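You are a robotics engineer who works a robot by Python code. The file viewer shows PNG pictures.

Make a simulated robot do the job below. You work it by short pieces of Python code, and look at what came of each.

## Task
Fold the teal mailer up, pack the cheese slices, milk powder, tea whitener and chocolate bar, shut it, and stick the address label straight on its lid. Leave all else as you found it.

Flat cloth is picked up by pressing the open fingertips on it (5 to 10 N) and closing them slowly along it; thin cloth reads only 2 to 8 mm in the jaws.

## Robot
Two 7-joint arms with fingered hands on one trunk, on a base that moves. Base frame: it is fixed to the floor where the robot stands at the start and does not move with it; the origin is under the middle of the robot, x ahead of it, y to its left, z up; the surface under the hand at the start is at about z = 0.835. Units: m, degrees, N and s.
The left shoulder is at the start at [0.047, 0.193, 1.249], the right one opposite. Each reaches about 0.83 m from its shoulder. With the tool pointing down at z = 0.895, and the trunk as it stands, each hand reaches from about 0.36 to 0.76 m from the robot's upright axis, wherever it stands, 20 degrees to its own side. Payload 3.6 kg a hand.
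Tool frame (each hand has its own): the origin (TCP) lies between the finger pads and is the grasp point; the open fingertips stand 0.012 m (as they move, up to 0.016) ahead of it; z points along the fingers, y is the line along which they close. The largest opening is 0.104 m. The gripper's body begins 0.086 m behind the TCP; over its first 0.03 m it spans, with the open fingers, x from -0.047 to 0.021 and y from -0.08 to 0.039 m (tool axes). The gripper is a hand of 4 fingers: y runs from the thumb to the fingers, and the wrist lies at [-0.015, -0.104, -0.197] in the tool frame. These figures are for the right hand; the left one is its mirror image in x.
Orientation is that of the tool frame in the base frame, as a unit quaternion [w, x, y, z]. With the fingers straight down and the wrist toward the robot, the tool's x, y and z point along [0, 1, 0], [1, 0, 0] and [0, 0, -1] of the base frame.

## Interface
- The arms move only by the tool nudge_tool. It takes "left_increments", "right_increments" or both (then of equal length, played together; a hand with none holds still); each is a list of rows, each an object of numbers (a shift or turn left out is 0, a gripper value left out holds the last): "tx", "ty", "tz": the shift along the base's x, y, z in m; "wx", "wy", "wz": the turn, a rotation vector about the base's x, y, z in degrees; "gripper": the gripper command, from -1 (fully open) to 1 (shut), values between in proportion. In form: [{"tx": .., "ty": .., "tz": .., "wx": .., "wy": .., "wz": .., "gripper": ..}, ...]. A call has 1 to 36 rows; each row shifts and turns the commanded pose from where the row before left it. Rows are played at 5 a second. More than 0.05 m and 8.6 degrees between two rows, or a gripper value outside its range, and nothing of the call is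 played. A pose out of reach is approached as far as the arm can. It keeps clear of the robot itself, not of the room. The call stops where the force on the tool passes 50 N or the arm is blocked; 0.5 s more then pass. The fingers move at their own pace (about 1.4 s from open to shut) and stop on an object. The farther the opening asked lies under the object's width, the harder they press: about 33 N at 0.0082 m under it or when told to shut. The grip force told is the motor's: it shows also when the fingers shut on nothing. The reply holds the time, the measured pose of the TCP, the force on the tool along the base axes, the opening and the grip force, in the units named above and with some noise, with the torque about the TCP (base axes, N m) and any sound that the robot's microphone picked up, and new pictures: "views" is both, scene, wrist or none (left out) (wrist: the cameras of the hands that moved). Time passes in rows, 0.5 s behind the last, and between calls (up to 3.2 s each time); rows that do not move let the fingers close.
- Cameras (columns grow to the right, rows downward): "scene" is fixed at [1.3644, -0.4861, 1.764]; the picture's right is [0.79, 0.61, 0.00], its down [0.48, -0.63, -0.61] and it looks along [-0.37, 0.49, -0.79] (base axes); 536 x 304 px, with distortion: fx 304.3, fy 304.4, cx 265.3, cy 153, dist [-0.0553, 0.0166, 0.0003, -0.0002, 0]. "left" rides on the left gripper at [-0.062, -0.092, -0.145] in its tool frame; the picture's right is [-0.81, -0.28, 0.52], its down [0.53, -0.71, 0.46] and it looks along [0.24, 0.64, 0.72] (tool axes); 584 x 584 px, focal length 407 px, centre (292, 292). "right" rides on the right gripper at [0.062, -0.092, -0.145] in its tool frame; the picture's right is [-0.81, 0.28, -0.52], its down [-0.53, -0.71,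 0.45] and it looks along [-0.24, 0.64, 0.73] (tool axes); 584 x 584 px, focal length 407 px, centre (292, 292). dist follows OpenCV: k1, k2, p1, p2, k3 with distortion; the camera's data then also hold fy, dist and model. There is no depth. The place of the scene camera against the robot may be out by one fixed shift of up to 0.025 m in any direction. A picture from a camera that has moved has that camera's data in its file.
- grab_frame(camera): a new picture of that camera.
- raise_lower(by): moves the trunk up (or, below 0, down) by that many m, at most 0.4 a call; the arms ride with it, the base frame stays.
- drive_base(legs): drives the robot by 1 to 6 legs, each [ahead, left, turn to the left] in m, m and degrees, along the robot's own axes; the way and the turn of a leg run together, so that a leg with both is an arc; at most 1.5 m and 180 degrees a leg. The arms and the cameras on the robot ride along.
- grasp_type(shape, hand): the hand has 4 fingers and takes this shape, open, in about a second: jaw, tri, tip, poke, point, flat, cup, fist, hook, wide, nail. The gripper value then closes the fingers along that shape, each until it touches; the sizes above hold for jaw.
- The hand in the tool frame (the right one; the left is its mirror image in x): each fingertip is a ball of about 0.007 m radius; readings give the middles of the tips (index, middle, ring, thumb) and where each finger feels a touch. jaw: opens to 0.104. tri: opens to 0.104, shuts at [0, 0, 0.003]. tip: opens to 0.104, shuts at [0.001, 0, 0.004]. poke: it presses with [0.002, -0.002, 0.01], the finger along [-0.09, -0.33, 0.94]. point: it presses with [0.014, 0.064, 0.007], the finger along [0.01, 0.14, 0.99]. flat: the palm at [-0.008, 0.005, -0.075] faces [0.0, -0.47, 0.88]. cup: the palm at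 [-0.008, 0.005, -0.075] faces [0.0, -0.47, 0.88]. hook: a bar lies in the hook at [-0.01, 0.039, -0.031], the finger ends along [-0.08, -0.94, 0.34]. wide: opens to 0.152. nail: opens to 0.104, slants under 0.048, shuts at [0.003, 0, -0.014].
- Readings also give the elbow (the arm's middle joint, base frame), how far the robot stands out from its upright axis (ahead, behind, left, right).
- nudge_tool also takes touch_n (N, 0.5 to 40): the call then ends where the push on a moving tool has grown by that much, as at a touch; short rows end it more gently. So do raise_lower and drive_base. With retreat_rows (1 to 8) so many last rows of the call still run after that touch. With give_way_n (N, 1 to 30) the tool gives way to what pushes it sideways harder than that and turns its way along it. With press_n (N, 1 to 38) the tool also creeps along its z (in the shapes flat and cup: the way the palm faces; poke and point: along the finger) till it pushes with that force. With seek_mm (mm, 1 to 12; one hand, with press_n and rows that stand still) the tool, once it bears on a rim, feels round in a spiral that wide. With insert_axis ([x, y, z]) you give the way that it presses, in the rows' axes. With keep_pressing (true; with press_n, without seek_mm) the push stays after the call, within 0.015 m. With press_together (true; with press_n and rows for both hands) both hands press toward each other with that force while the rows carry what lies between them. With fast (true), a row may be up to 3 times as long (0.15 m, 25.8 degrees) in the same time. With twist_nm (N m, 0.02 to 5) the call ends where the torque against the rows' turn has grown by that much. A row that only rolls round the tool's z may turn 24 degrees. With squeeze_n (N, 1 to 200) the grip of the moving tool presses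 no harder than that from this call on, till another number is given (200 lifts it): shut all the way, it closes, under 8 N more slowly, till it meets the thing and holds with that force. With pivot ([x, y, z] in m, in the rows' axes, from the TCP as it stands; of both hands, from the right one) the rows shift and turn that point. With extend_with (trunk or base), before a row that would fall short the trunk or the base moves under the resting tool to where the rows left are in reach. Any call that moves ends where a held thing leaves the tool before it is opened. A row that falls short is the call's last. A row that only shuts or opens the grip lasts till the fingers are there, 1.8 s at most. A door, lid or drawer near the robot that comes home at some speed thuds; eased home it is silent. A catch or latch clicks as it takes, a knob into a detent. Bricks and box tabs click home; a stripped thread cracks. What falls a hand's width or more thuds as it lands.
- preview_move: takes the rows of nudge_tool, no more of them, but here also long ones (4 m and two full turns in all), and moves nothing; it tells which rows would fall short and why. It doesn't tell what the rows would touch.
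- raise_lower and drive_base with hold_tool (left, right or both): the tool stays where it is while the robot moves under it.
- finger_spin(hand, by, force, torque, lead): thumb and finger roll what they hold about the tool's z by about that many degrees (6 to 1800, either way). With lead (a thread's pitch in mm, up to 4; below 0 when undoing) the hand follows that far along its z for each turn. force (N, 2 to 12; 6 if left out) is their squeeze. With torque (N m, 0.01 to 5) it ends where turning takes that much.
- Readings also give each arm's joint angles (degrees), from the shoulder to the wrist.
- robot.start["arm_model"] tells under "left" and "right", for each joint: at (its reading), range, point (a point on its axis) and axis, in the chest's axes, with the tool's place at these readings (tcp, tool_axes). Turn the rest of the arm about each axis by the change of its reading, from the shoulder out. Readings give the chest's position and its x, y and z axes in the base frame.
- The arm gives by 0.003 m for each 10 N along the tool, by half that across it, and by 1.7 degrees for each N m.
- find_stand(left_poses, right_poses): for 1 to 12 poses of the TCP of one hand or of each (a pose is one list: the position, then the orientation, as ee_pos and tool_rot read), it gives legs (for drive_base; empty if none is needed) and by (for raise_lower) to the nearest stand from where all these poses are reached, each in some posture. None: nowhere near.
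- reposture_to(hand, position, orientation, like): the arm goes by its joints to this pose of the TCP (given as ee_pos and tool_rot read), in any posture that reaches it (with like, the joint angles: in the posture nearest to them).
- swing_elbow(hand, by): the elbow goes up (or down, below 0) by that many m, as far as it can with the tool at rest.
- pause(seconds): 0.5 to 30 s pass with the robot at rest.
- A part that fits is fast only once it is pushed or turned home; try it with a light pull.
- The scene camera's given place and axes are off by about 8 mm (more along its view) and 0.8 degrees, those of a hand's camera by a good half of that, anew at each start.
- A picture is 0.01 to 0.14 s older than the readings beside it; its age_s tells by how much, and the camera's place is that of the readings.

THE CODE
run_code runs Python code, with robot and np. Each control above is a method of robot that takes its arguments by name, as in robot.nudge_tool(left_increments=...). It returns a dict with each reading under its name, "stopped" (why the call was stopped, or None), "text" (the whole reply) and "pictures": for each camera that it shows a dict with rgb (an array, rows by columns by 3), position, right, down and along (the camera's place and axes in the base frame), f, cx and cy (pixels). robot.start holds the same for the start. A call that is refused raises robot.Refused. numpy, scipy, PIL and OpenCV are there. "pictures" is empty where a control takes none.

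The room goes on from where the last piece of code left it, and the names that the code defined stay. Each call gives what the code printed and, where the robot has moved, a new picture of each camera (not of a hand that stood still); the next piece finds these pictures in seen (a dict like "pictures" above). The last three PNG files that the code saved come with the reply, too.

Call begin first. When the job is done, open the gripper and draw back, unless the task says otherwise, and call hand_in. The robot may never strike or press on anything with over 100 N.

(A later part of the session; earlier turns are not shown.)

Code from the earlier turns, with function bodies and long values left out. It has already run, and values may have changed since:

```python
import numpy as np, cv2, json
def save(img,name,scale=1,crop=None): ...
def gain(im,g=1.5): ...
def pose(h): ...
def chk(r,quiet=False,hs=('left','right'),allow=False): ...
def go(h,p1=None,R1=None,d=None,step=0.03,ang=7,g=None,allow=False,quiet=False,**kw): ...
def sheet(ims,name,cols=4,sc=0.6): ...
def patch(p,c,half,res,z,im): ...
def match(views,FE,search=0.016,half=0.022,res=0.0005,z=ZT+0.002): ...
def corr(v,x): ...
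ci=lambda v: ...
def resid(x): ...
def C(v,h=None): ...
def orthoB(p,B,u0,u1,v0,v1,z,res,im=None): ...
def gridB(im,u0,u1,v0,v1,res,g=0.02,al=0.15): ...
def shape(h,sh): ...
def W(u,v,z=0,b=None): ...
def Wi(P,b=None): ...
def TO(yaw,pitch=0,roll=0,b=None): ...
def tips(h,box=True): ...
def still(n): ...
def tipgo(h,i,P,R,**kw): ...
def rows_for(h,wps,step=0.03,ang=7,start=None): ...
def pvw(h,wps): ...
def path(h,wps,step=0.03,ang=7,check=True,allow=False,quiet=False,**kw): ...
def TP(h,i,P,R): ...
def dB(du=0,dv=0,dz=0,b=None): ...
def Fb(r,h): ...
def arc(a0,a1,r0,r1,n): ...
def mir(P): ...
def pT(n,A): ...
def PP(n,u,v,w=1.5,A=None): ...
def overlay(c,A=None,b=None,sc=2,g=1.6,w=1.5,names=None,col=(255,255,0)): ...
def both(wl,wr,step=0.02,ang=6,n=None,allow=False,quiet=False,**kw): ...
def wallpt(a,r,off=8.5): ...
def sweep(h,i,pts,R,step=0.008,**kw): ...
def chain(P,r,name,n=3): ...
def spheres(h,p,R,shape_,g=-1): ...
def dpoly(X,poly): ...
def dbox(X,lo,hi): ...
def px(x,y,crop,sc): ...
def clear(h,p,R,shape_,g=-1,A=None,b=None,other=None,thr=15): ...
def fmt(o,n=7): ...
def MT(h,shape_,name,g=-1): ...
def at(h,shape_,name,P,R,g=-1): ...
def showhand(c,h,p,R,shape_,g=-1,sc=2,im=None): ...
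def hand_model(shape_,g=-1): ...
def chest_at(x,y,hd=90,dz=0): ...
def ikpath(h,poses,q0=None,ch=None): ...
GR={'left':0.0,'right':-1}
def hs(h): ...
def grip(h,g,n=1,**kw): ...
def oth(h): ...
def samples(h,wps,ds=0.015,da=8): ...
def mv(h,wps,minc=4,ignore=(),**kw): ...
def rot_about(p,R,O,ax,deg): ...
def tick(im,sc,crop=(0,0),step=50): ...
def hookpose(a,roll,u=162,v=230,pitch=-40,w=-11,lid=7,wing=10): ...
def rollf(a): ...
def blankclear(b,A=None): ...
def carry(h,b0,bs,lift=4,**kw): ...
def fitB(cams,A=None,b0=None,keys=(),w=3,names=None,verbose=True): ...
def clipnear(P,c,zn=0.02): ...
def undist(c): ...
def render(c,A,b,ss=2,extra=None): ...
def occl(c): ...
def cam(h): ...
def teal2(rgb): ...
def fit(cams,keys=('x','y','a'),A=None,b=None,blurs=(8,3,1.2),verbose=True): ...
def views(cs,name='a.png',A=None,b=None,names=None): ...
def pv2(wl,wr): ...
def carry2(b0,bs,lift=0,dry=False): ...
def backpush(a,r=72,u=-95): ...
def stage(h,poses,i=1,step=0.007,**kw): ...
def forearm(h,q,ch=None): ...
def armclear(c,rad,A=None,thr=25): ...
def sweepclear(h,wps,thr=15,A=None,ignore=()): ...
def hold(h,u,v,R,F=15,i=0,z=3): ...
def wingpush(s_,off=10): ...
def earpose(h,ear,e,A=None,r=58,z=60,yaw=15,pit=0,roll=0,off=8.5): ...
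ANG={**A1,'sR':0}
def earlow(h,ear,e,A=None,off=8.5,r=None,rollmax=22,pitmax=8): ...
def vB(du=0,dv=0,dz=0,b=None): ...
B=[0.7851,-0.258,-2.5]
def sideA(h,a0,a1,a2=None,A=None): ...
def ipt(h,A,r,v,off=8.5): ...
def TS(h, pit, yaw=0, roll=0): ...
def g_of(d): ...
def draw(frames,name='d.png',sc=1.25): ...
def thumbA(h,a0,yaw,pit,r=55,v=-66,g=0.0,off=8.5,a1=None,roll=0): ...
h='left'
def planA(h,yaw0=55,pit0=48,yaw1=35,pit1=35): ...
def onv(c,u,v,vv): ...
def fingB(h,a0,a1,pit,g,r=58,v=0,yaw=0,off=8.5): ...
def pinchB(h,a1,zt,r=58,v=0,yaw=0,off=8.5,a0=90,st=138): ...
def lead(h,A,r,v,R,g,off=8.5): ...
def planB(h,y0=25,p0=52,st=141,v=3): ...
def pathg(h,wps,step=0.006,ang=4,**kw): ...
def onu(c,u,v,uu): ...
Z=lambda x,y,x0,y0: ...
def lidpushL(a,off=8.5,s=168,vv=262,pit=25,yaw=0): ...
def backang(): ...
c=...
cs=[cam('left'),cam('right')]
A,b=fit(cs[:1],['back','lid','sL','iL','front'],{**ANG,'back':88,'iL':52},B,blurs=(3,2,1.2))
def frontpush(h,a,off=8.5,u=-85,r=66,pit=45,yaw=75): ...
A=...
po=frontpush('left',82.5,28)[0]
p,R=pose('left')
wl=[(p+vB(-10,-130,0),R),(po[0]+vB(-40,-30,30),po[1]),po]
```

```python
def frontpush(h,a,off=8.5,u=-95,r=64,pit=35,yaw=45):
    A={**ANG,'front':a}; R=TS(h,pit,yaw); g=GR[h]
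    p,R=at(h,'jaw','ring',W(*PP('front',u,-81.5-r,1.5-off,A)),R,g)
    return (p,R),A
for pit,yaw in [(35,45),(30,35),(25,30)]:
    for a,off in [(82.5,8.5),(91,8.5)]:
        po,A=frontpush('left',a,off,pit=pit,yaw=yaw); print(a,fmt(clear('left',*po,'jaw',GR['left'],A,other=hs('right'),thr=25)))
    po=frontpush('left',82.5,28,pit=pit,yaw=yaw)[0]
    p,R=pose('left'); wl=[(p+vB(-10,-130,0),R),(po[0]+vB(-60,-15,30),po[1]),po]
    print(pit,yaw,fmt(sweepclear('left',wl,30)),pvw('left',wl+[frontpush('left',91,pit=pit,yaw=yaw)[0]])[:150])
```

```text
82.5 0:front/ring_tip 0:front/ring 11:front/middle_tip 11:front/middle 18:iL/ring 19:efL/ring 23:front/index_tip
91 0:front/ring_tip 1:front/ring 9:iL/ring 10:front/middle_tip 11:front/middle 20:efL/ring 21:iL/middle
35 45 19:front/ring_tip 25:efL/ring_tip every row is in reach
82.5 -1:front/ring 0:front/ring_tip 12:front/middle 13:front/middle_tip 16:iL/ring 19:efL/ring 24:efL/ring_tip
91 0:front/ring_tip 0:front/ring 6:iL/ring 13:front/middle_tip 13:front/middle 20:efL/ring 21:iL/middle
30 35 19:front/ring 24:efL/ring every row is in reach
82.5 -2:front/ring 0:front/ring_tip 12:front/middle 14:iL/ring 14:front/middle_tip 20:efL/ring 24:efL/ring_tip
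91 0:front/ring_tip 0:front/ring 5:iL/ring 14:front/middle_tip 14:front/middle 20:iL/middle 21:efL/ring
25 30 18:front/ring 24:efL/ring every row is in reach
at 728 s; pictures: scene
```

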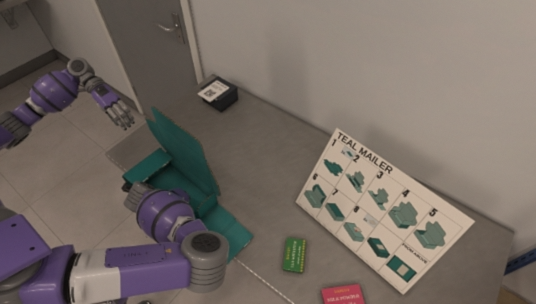

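```python
po=frontpush('left',82.5,28)[0]
p,R=pose('left'); wl=[(p+vB(-10,-130,0),R),(po[0]+vB(-60,-15,30),po[1]),po]
mv('left',wl,step=0.02)
for a in [83,87,90,92,94]:
    r=stage('left',[frontpush('left',a)[0]],i=2,step=0.005)
    if np.linalg.norm(Fb(r,'left'))>3.5: break
cs=[cam('left'),cam('right')]
views(cs,'v.png',{**ANG,'front':90},B)
```

```text
left clear: 19:front/ring_tip 25:efL/ring_tip
[ -93.5 -100.5   65.4] [-0.  -0.2 -0.1] [] other [ 0.3 -0.4 16.1]
[-94.5 -95.2  64.9] [-0.5 -0.5 -0.2] [2] other [ 0.6 -0.6 15.7]
[-96.8 -87.2  65.6] [ 0.1 -1.3 -0.2] [2] other [ 0.6 -1.3 16.7]
[-94.5 -89.2  66.9] [-0.4 -0.2 -0. ] [2] other [ 0.2  0.1 15.3]
[-93.5 -86.1  65.1] [-0.7 -4.1  0.9] [2] other [ 0.2  0.5 15.4]
at 739 s; pictures: scene, right, left, v.png
```

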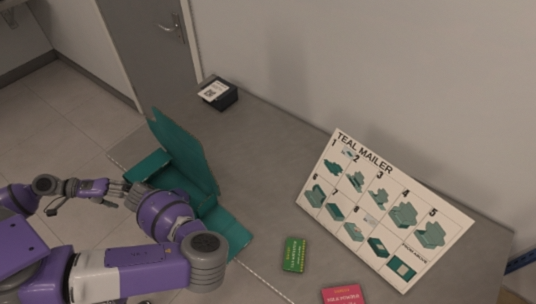

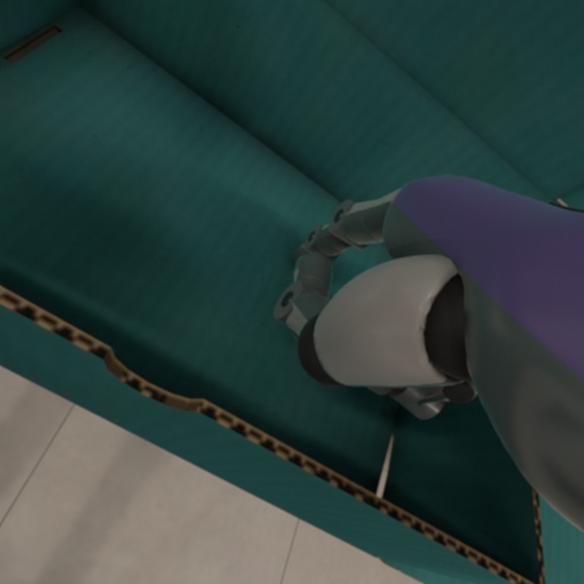

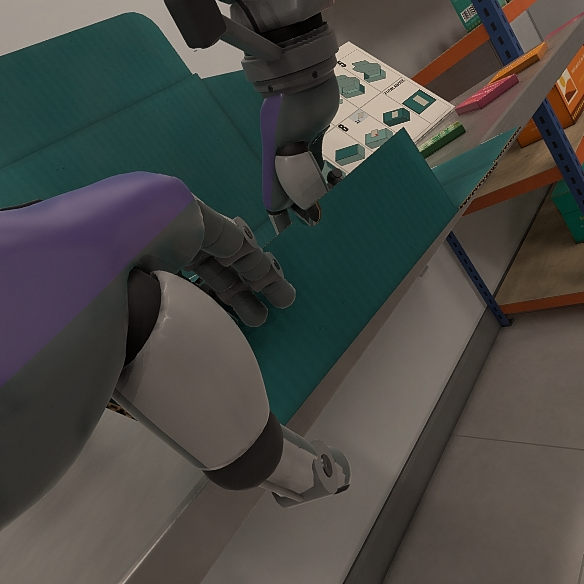

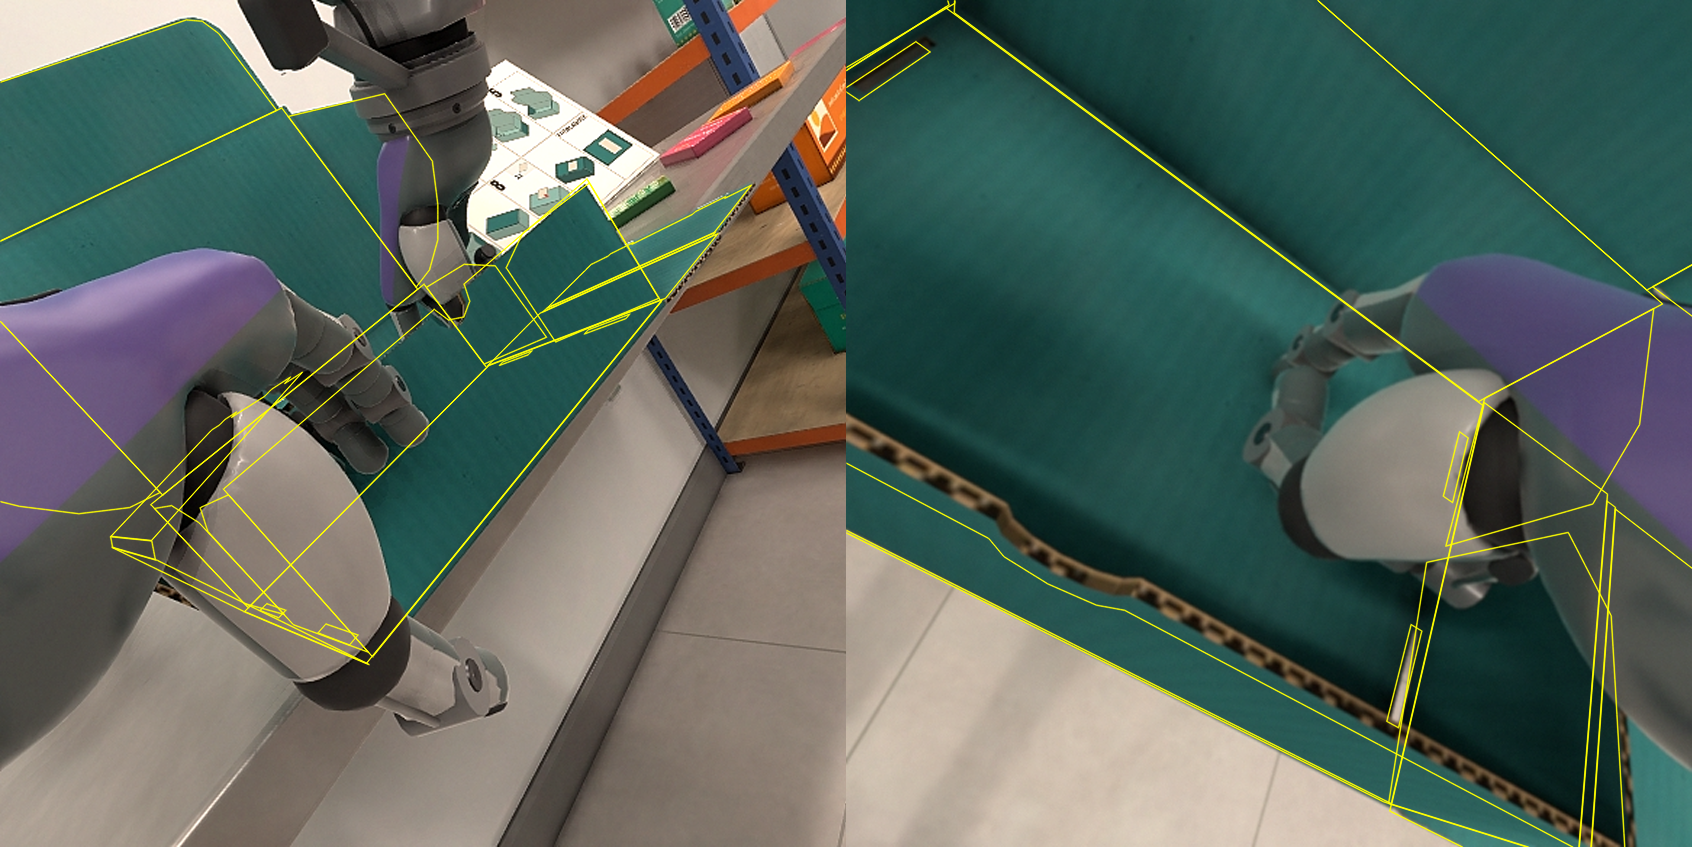

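```python
robot.pause(seconds=30)
stage('left',[frontpush('left',82.5,25)[0]],i=2,step=0.006)
cs=[cam('left'),cam('right')]
print('notch',onu(cs[1],200,404,11))
A,b=fit(cs[1:],['front'],{**ANG,'front':87},B,blurs=(10,5,2))
views(cs,'v.png',A,B)
```

```text
[ -94.5 -114.5   62. ] [-0.2  0.1  0.1] [] other [-0.3  1.8 15.4]
notch [ 11.  -74.4  73.7]
fit [ 0.7851 -0.258  -2.5   ] {'front': 87.9, 'back': 87.5, 'wR': 20.2, 'lid': 0.3, 'efL': 89.5, 'efR': 95.8, 'ebR': 93.4, 'sR': 0.0, 'ebL': 90.4, 'sL': 71.5, 'tL': 48.0, 'iL': 52.0}
at 771 s; pictures: scene, left, v.png
```

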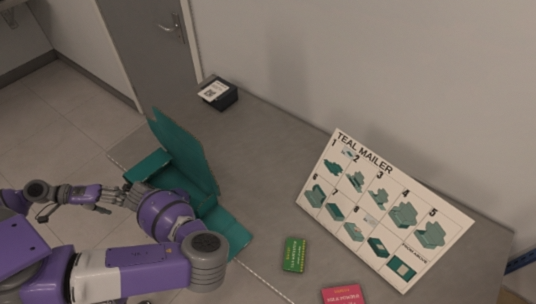

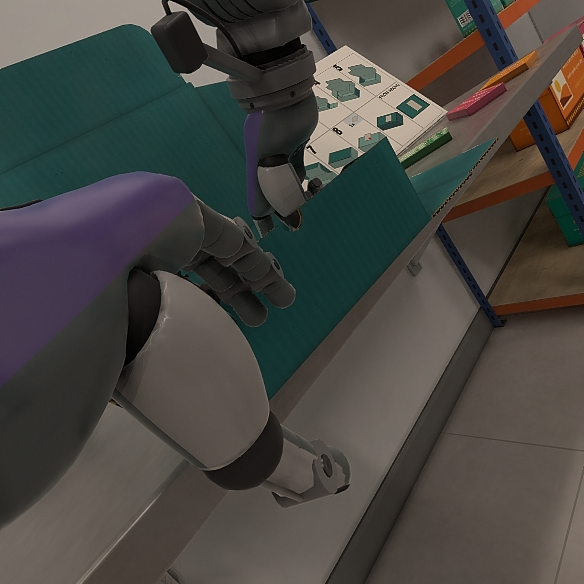

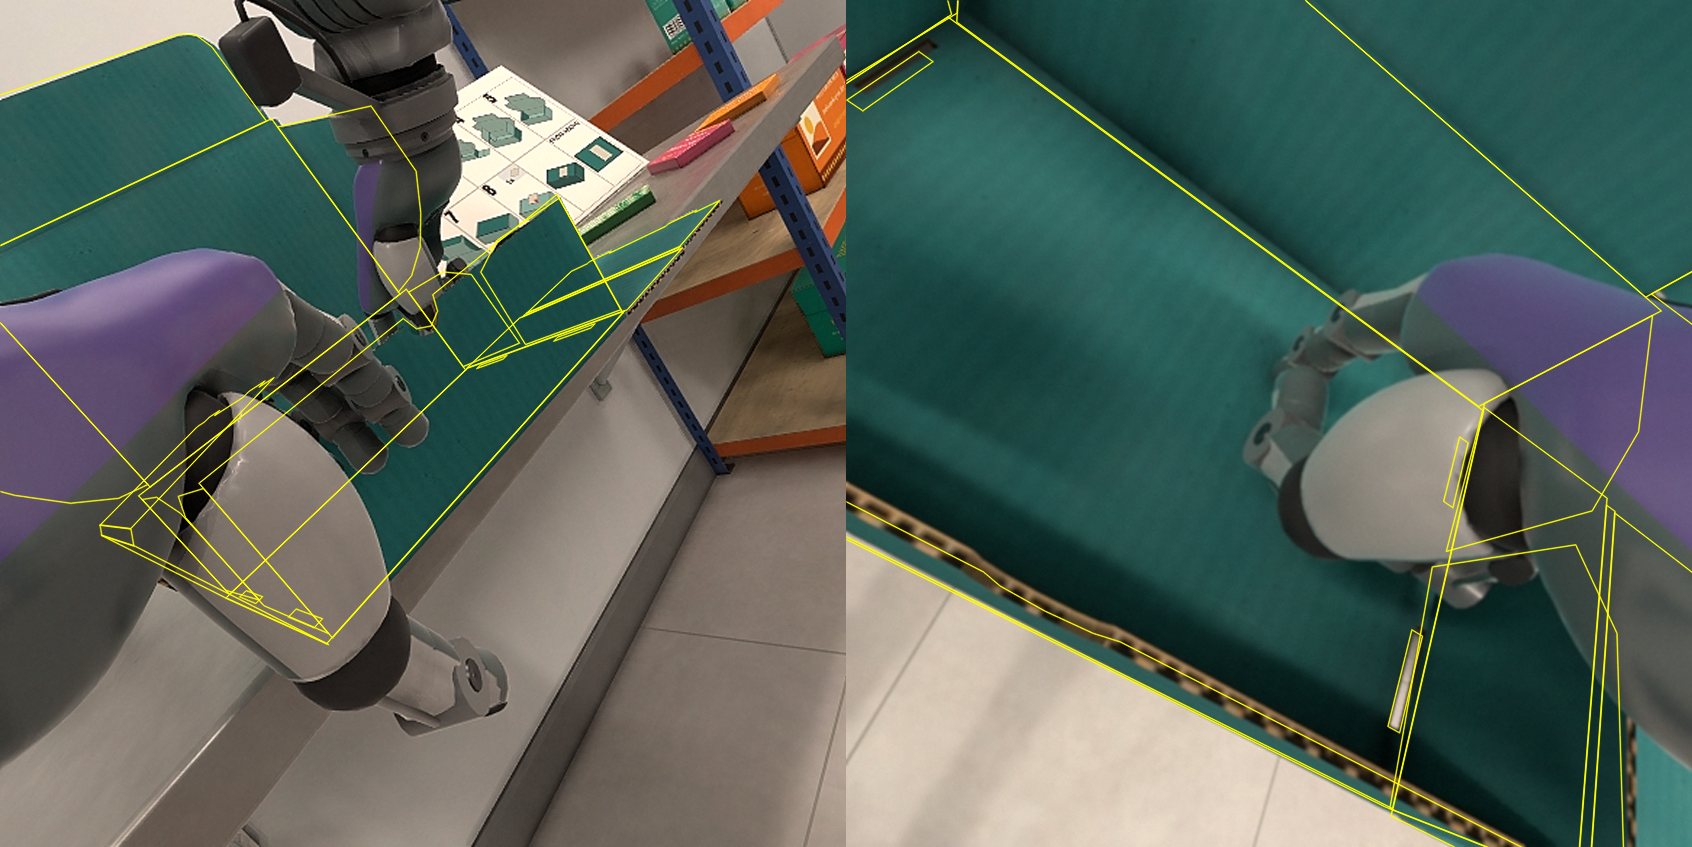

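```python
ANG.update(front=88)
PB=planB(h,12,st=140)
p,R=pose(h); pre=(PB[8][0]+vB(-50,0,6),PB[8][1])
mv(h,[(p+vB(-70,-10,55),R),(pre[0]+vB(-20,-70,15),pre[1]),pre],step=0.02)
r=pathg(h,[(PB[8][0]+vB(0,0,2),PB[8][1],PB[8][2])],step=0.005)
for k in range(9,16):
    r=pathg(h,[PB[k]],step=0.004)
    if np.linalg.norm(Fb(r,h))>7: break
print(k)
cs=[cam('left'),cam('right')]
views(cs,'v.png',{**PB[k][3]},B)
```

```text
left clear: 18:iL/index_tip 24:front/ring_tip
mid [-72.1   3.8 114.9] th [-144.3   -6.5   71.8] F [-1.  -0.3  0.1] w 0.0689 gf 0.1 [3] other [ 0.3  0.9 15.9]
mid [-68.2   0.7  92.9] th [-143.3   -9.6   55.1] F [-0.6 -0.2  0.2] w 0.0713 gf 0.1 [3] other [ 0.4  0.8 16.1]
mid [-65.5   3.2  88.2] th [-142.6   -7.2   54.8] F [-0.8 -0.7  0.1] w 0.0684 gf 0.1 [3] other [ 0.1  0.5 15.8]
mid [-72.5   3.7  75.7] th [-138.6   -8.5   51.3] F [-1.   0.1  1.3] w 0.0546 gf 1.2 [3] other [ 0.2  1.3 15.8]
mid [-69.2   3.3  64.8] th [-142.    -8.5   42.9] F [-0.2  0.1  1.1] w 0.0608 gf 0.0 [0, 1] other [ 0.1 -0.2 16.4]
mid [-77.2   2.3  59.2] th [-137.9   -9.6   44.7] F [-0.7  0.1  0.4] w 0.0466 gf 0.4 [2, 3] other [ 0.4 -0.1 16.8]
mid [-80.7   4.3  49.1] th [-144.2   -5.1   39.6] F [ 0.2 -0.5  1.4] w 0.0478 gf 0.0 [0, 1] other [-0.   1.6 15.3]
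mid [-89.2   2.7  45.1] th [-137.3   -9.    39.9] F [-1.   0.7  0.8] w 0.0338 gf 1.5 [0, 1, 3] other [-0.1  0.5 15.7]
15
at 791 s; pictures: scene, left, v.png
```

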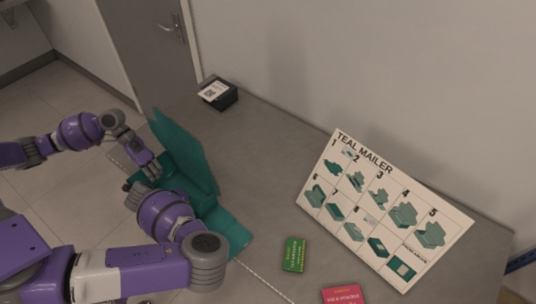

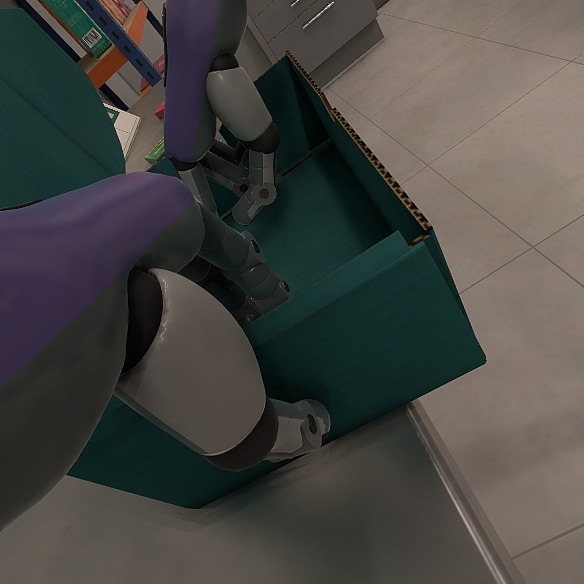

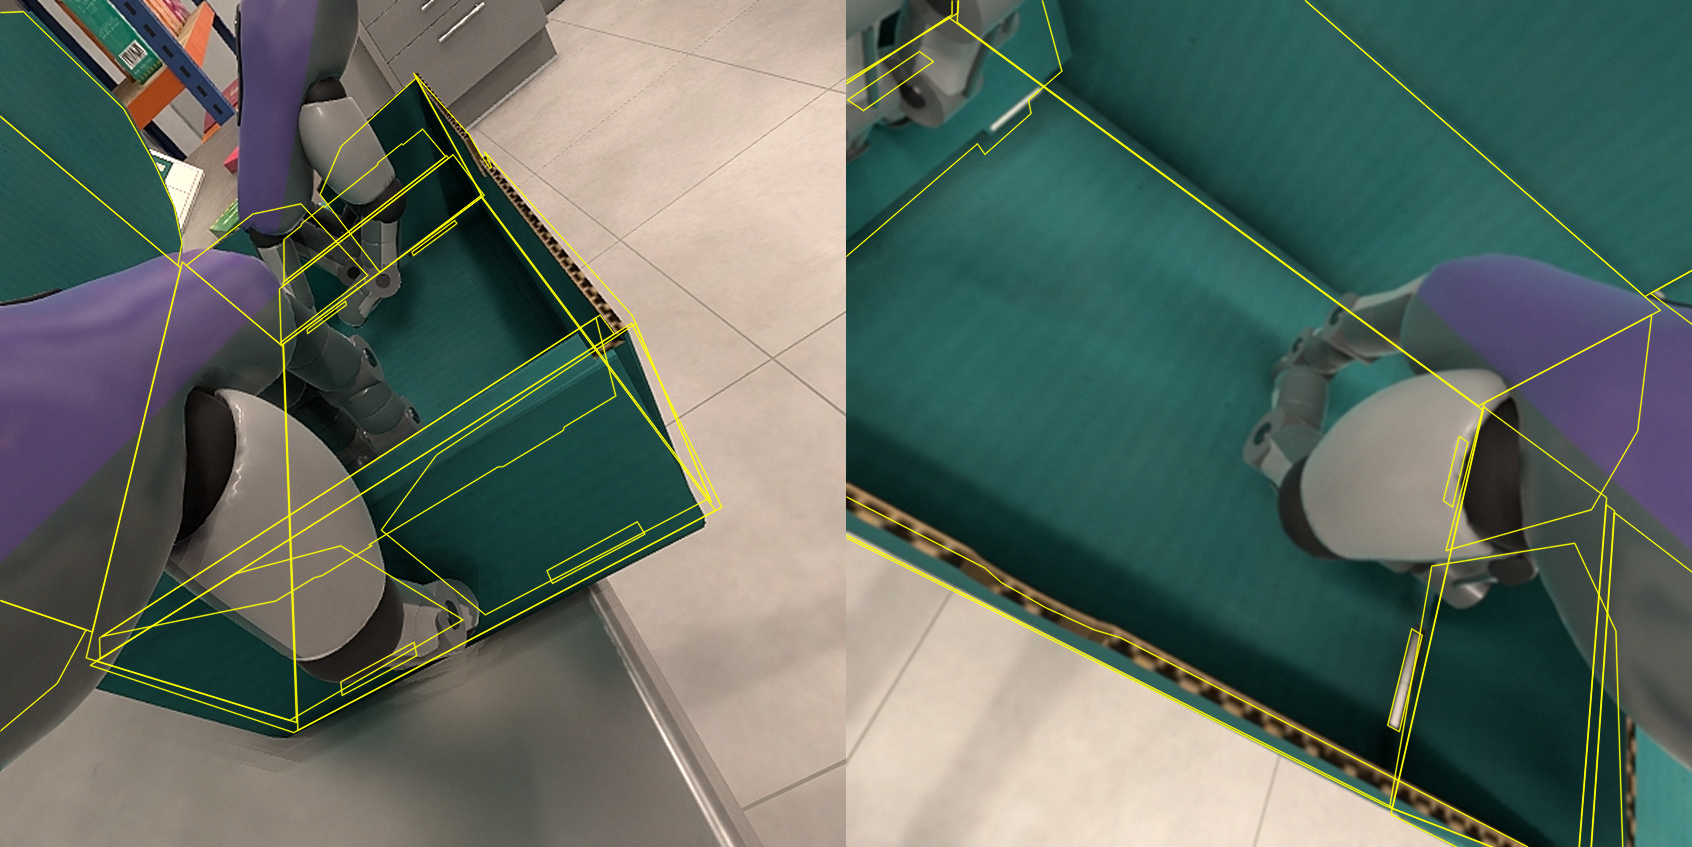

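```python
def txt(r): return [l for l in r['text'].split('\n') if any(k in l.lower() for k in ['click','sound','heard','thud','crack','microph'])]
_chk0=chk
SND=[]
def chk(r,quiet=False,hs=('left','right'),allow=False):
    t=txt(r)
    if t: SND.append((r.get('time'),t)); print('SOUND',t)
    return _chk0(r,quiet,hs,allow)
for k in range(16,18):
    r=pathg(h,[PB[k]],step=0.003)
    if np.linalg.norm(Fb(r,h))>7: break
else:
    po,g,A,pit=pinchB(h,88,28,56,v=-2,st=138.5)
    r=pathg(h,[(*po,g)],step=0.003)
cs=[cam('left'),cam('right')]
views(cs,'v.png',sideA(h,90,88),B)
```

```text
mid [-92.4   4.3  36. ] th [-141.    -7.9   32.3] F [0.7 0.  1.1] w 0.0341 gf 0.0 [0, 1] other [-0.1  1.2 15.8]
mid [-107.3    2.9   34. ] th [-136.4   -7.2   34. ] F [-0.8 -0.2  0.6] w 0.019 gf 1.9 [0, 1, 3] other [ 0.4  0.4 16.3]
L p [ 0.6614 -0.2599  0.8718] F [1.4, -1.2, -0.7] T [-0.01, -0.03, -0.01] w 0.0199 gf 0.1 J [48.0, 34.4, -36.3, 101.1, 76.0, -79.8, -54.7]
R p [ 0.8374 -0.2962  0.8539] F [0.8, 0.4, 15.7] T [1.1, 0.14, 0.0] w 0.0957 gf 0.1 J [88.7, 41.6, -105.2, 125.2, 31.1, -78.3, 98.4]
STOPPED: stopped in row 3 (left hand): the held thing left the tool; the commanded pose is now the measured one
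  > left_touch: [[-0.0058, 0.0107, 0.0049], [0.0115, 0.0119, 0.0049], [0.0272, 0.0112, 0.0017], -]
  > right_still pressing with: 16
  > right_touch: [[0.0109, 0.069, 0.0055], -, -, -]
  > left joints allow a turn about the tool's z of: [150.0, -150.0]
  > stops so far: 1
  > stopped in row 3 (left hand): the held thing left the tool; the commanded pose is now the measured one
Traceback (most recent call last):
  File "code128", line 13, in <module>
    r=pathg(h,[(*po,g)],step=0.003)
  File "code111", line 25, in pathg
    r=robot.nudge_tool(**{h+'_increments':rows[i:i+36]},**kw); GR[h]=[GR[h]]+[x['gripper'] for x in rows[:i+36] if 'gripper' in x]; GR[h]=GR[h][-1]; chk(r,True)
                                                                                                                                                     ~~~^^^^^^^^
  File "code128", line 7, in chk
    return _chk0(r,quiet,hs,allow)
  File "code7", line 11, in chk
    if r.get('stopped') and not allow: raise Stop(r['stopped'])
                                       ^^^^^^^^^^^^^^^^^^^^^^^^
Stop: stopped in row 3 (left hand): the held thing left the tool; the commanded pose is now the measured one
at 795 s; pictures: scene, left
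```

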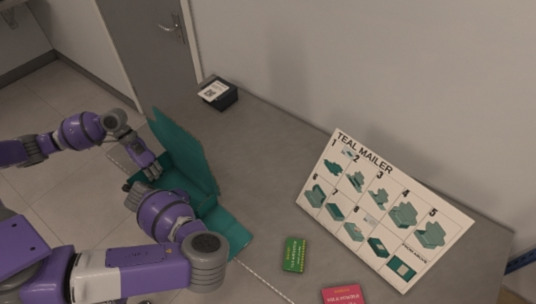

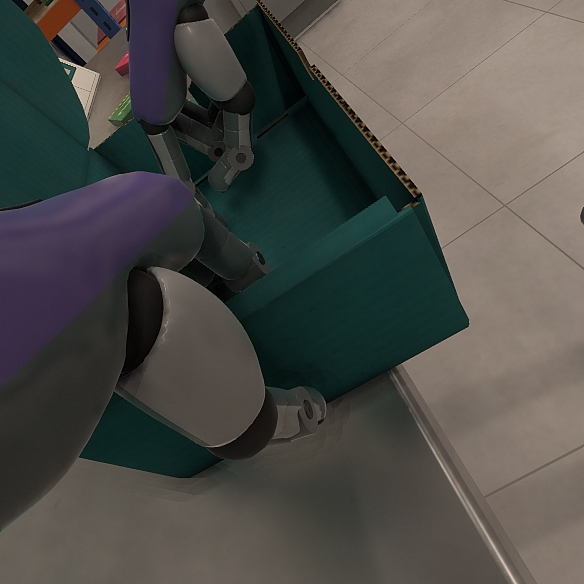

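```python
print(tips(h),Wi(pose(h)[0]))
pb=Wi(pose(h)[0])
go(h,d=vB(-126-pb[0],0,0),quiet=True,allow=True)
r=grip(h,1.0,squeeze_n=20); print(r['text'])
r=chk(robot.pause(seconds=1),True); print(tips(h),Fb(r,h),r[h+'_grip_width'],r[h+'_finger_force'])
cs=[cam('left'),cam('right')]
views(cs,'v.png',sideA(h,90,90),B)
```

```text
[[-105.8  -13.2   32.8]
 [-105.9    2.7   33. ]
 [-106.4   20.    36.9]
 [-140.7   -8.2   32.4]] [-123.49938817   -7.29390984   36.3       ]
time: 797.7
left_ee_pos: [0.6565, -0.2598, 0.8692]
left_tool_rot: [0.013, 0.723, 0.691, 0.011]
left_wrist_force: [-2.9, -0.8, -0.4]
left_mean force: [0.99, -0.71, -0.17]
left_wrist_torque: [0.01, 0.05, -0.02]
left_grip_width: 0.0155
left_finger_force: 19.8
left_shape: jaw
left_fingertips: [[-0.0064, 0.0142, 0.0023], [0.0109, 0.0138, 0.003], [0.0272, 0.0149, 0.0008], [0.0002, -0.0074, 0.0006]]
left_touch: [[-0.0061, 0.0073, 0.0018], [0.0105, 0.0092, 0.0032], -, [-0.0001, -0.0007, 0.0026]]
left_joint angles: [47.8, 34.7, -36.2, 100.9, 76.1, -79.8, -55.1]
left_elbow: [0.3891, -0.4793, 1.0209]
right_ee_pos: [0.837, -0.2962, 0.8541]
right_tool_rot: [-0.008, 0.021, 0.996, -0.082]
right_wrist_force: [1.0, -0.2, 16.7]
right_mean force: [0.14, 0.29, 16.12]
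right_still pressing with: 16
right_wrist_torque: [1.14, 0.12, -0.01]
right_grip_width: 0.0959
right_finger_force: 0.0
right_shape: point
right_fingertips: [[0.0133, 0.0631, -0.0002], [-0.0099, -0.0076, -0.057], [-0.0244, -0.0094, -0.0629], [0.0183, 0.0311, -0.0264]]
right_touch: [[0.0105, 0.0687, 0.0055], -, -, -]
right_joint angles: [88.7, 41.6, -105.2, 125.3, 31.1, -78.3, 98.4]
right_elbow: [1.1258, -0.394, 1.1468]
left joints allow a turn about the tool's z of: [150.0, -150.0]
trunk travel left (down, up): [-0.473, 0.064]
robot x, y, heading: [0.7519, -0.6755, 89.8]
stands out: [0.485, 0.26, 0.434, 0.447]
chest position: [0.7476, -0.6444, 1.253]
chest axes: [[0.0, 0.9395, -0.3426], [-1.0, -0.0002, -0.0003], [-0.0004, 0.3426, 0.9395]]
stops so far: 1
[[-115.6  -12.6   32.4]
 [-115.8    3.9   30.9]
 [-115.5   19.4   34.7]
 [-134.8   -8.    32.4]] [-3.5 -0.2 -0.1] 0.0134 19.7
at 799 s; pictures: scene, right, left, v.png
```

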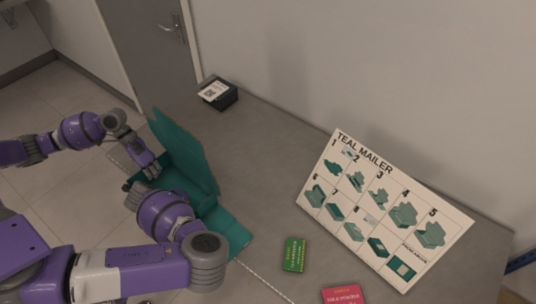

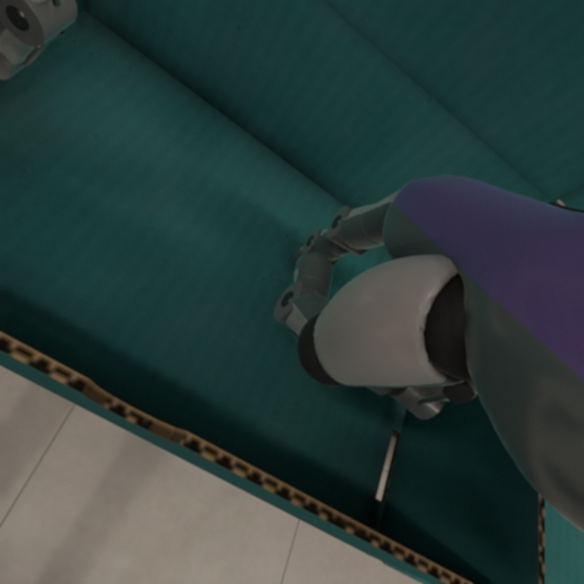

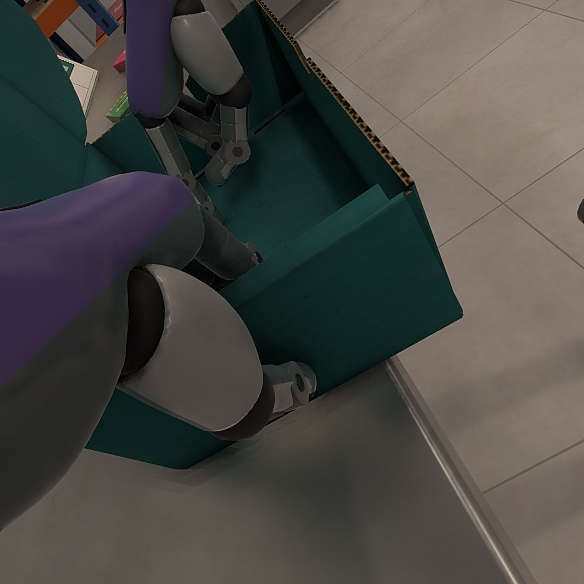

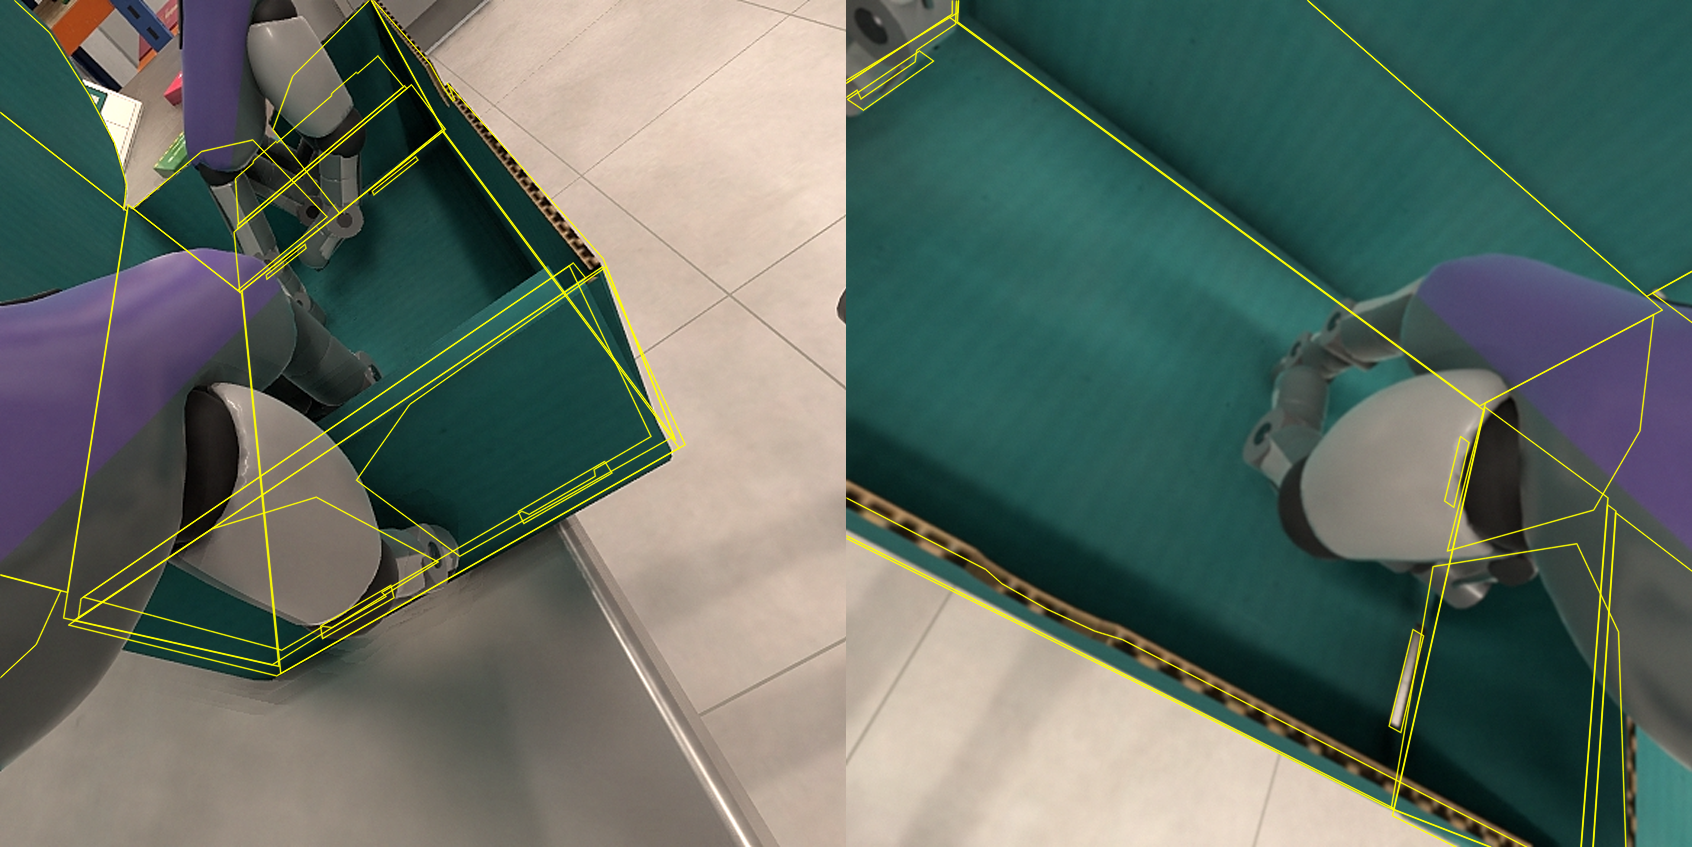

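```python
go(h,d=vB(-1.2,0,0),quiet=True,allow=True)
r=grip(h,1.0,n=3,squeeze_n=33); 
for i in range(2):
    r=chk(robot.pause(seconds=1),True); print(r['left_fingertips'],r['left_touch'],Fb(r,h),r[h+'_grip_width'],r[h+'_finger_force'])
print(r['text'][-300:])
c=cam('right'); save(gain(c['rgb'][0:140,0:160]),'z.png',5)
```

```text
[[-0.006, 0.0121, 0.003], [0.0121, 0.0126, 0.0027], [0.027, 0.0137, -0.0002], [0.0, -0.0054, 0.0014]] [[-0.0058, 0.0082, 0.0032], [0.0129, 0.0086, 0.0025], [0.0275, 0.009, -0.0006], [-0.0005, -0.0011, 0.002]] [-2.9 -1.2  0. ] 0.0091 33.3
[[-0.006, 0.0121, 0.003], [0.0121, 0.0126, 0.0027], [0.027, 0.0137, -0.0002], [0.0, -0.0054, 0.0014]] [[-0.0069, 0.0082, 0.0032], [0.0125, 0.0086, 0.0025], [0.0272, 0.0089, -0.0013], [0.0004, -0.0007, 0.0023]] [-2.6 -1.3 -0.1] 0.0091 33.2
1.1282, -0.3932, 1.1443]
trunk travel left (down, up): [-0.473, 0.064]
robot x, y, heading: [0.752, -0.6755, 89.8]
stands out: [0.485, 0.26, 0.435, 0.447]
chest position: [0.7476, -0.6444, 1.253]
chest axes: [[0.0001, 0.9395, -0.3426], [-1.0, 0.0, -0.0004], [-0.0004, 0.3426, 0.9395]]
stops so far: 1
at 802 s; pictures: scene, right, left, z.png
```

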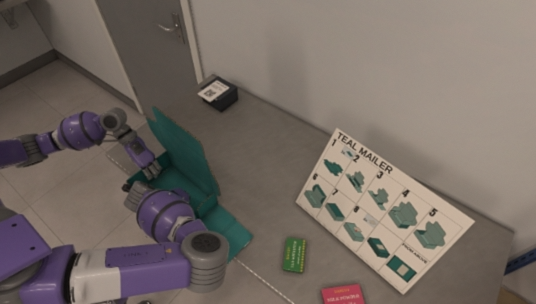

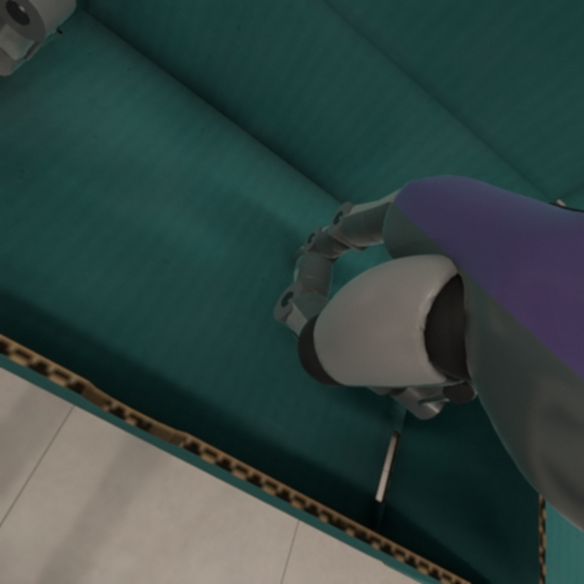

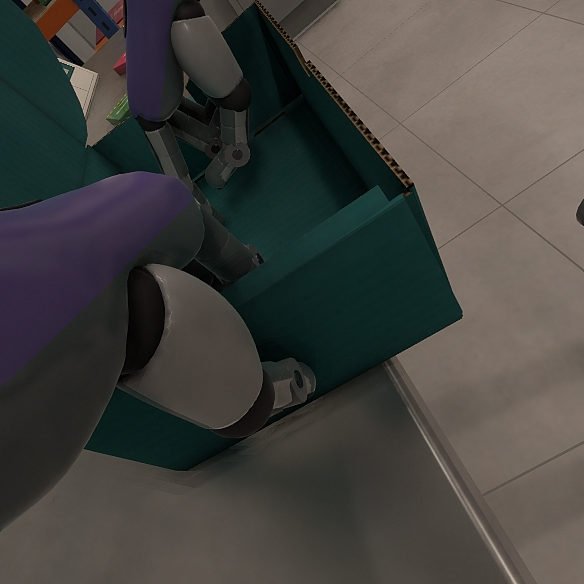

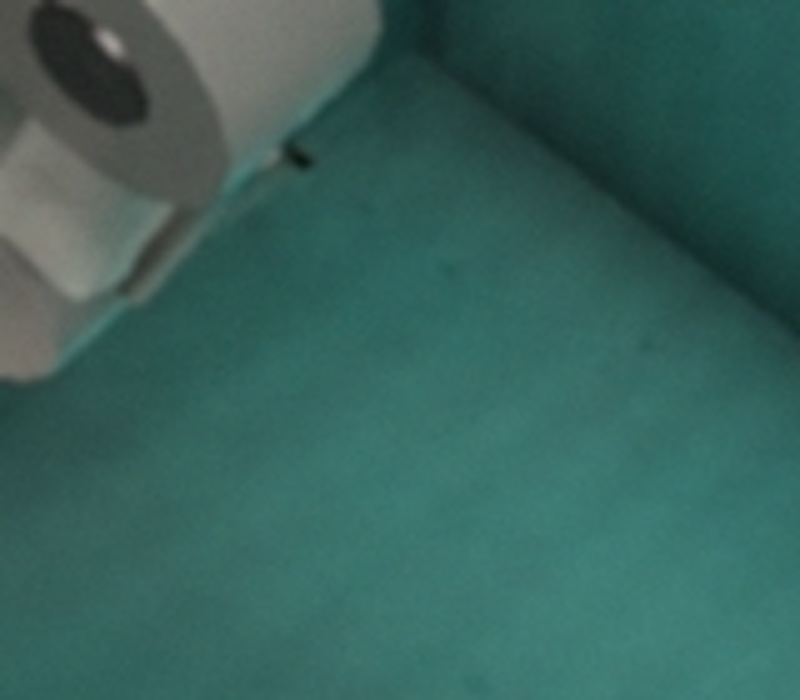

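```python
r=grip(h,0.55,allow=True) if False else chk(robot.nudge_tool(left_increments=[{'gripper':0.55}]),True,allow=True); GR[h]=0.55
r=chk(robot.pause(seconds=1),True); print(tips(h),r['left_touch'],Fb(r,h),r[h+'_grip_width']); print(list(r.keys()))
c=cam('right'); save(gain(c['rgb'][0:140,0:160]),'z.png',5)
```

```text
[[-108.6  -12.6   33. ]
 [-108.2    3.9   32.7]
 [-107.2   20.5   36.5]
 [-145.9   -7.1   33. ]] [[-0.0059, 0.0129, 0.0031], [0.0113, 0.0131, 0.0051], None, None] [ 1.3  0.3 -0.3] 0.0239
['stopped', 'text', 'time', 'left_ee_pos', 'left_tool_rot', 'left_wrist_force', 'left_mean force', 'left_wrist_torque', 'left_grip_width', 'left_finger_force', 'left_shape', 'left_fingertips', 'left_touch', 'left_joint angles', 'left_elbow', 'right_ee_pos', 'right_tool_rot', 'right_wrist_force', 'right_mean force', 'right_still pressing with', 'right_wrist_torque', 'right_grip_width', 'right_finger_force', 'right_shape', 'right_fingertips', 'right_touch', 'right_joint angles', 'right_elbow', 'trunk travel left (down, up)', 'robot x, y, heading', 'stands out', 'chest position', 'chest axes', 'stops so far', 'pictures']
at 805 s; pictures: scene, right, left, z.png
```

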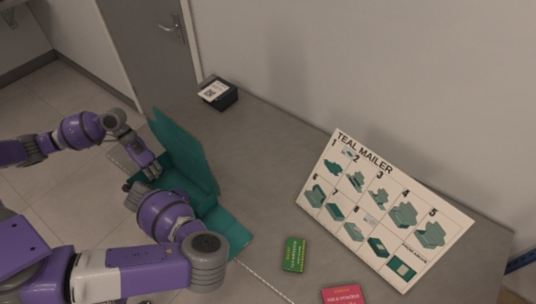

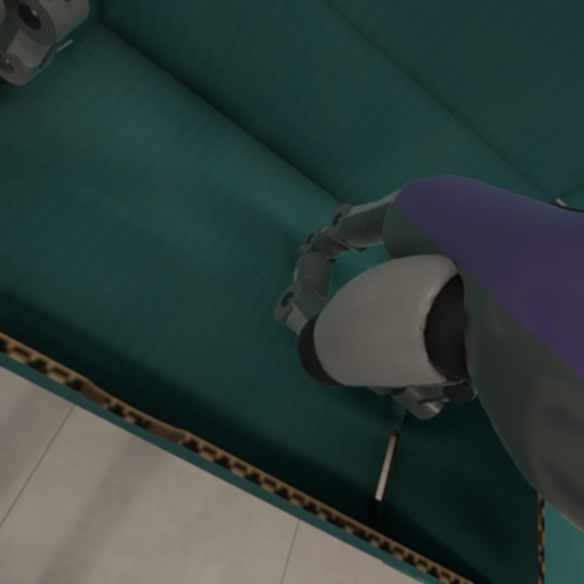

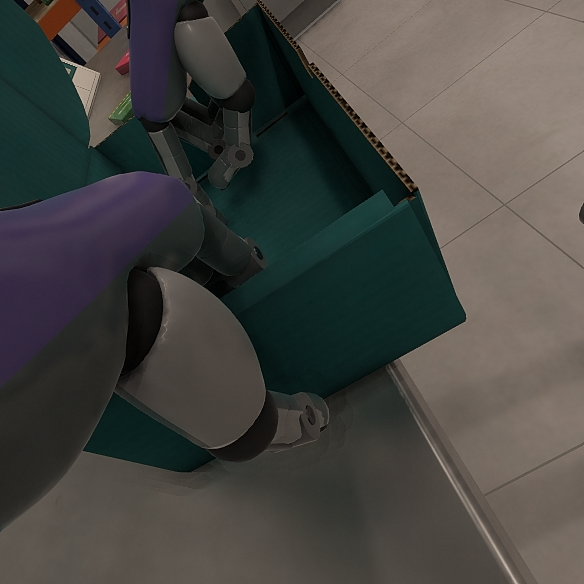

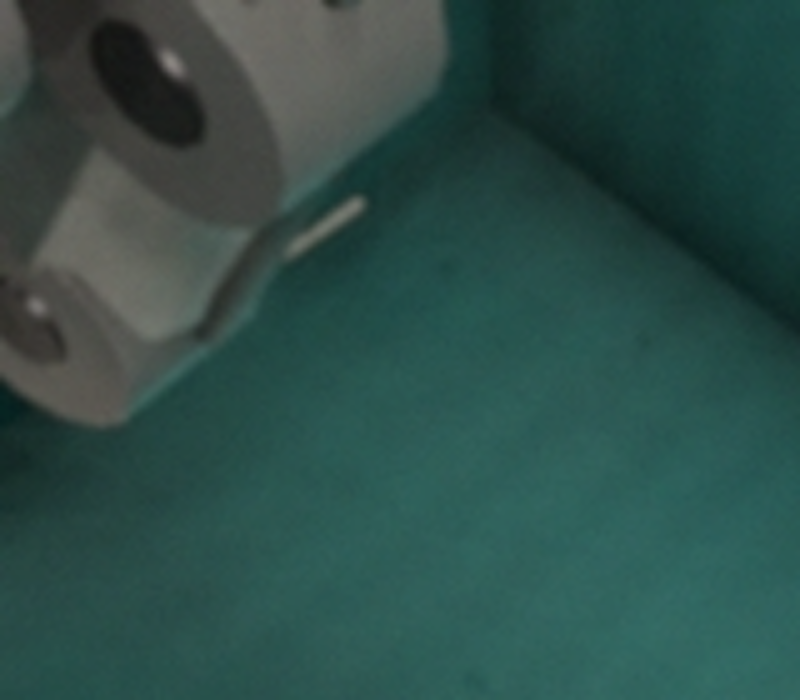

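```python
print(Wi(pose(h)[0]))
r=grip(h,1.0,n=2,squeeze_n=33)
r=chk(robot.pause(seconds=1),True); print(tips(h),Fb(r,h),r[h+'_grip_width'])
z0=cam('right')['rgb'][0:140,0:160]; l0=cam('left')['rgb'][140:280,300:460]
for i in range(4):
    r=go(h,d=[0,0,-0.0015],quiet=True,allow=True); r=chk(robot.pause(seconds=0.6),True); print(tips(h)[[1,3]].tolist(),Fb(r,h),r[h+'_grip_width'])
    if Fb(r,h)[2]>16: break
z1=cam('right')['rgb'][0:140,0:160]; l1=cam('left')['rgb'][140:280,300:460]
sheet([cv2.resize(gain(a),None,fx=5,fy=5,interpolation=cv2.INTER_CUBIC) for a in [z0,z1,l0,l1]],'z.png',2,1)
```

```text
[-126.92232376   -6.84278682   36.1       ]
[[-116.1  -12.5   31.4]
 [-114.2    3.6   31.4]
 [-114.8   19.9   33.6]
 [-132.3   -7.2   31.9]] [-3.4 -0.3  0.1] 0.0106
[[-114.2, 3.4, 31.3], [-132.2, -7.3, 31.7]] [-3.2  0.8  1. ] 0.0106
[[-114.0, 3.5, 31.0], [-132.8, -7.6, 32.0]] [-5.5 -0.7  5.7] 0.0106
[[-115.1, 4.1, 31.7], [-133.5, -7.3, 31.9]] [-3.8  0.4  7.9] 0.0106
[[-114.8, 4.4, 31.5], [-133.6, -7.2, 31.1]] [-4.2 -0.   9.7] 0.0108
at 812 s; pictures: scene, right, left, z.png
```

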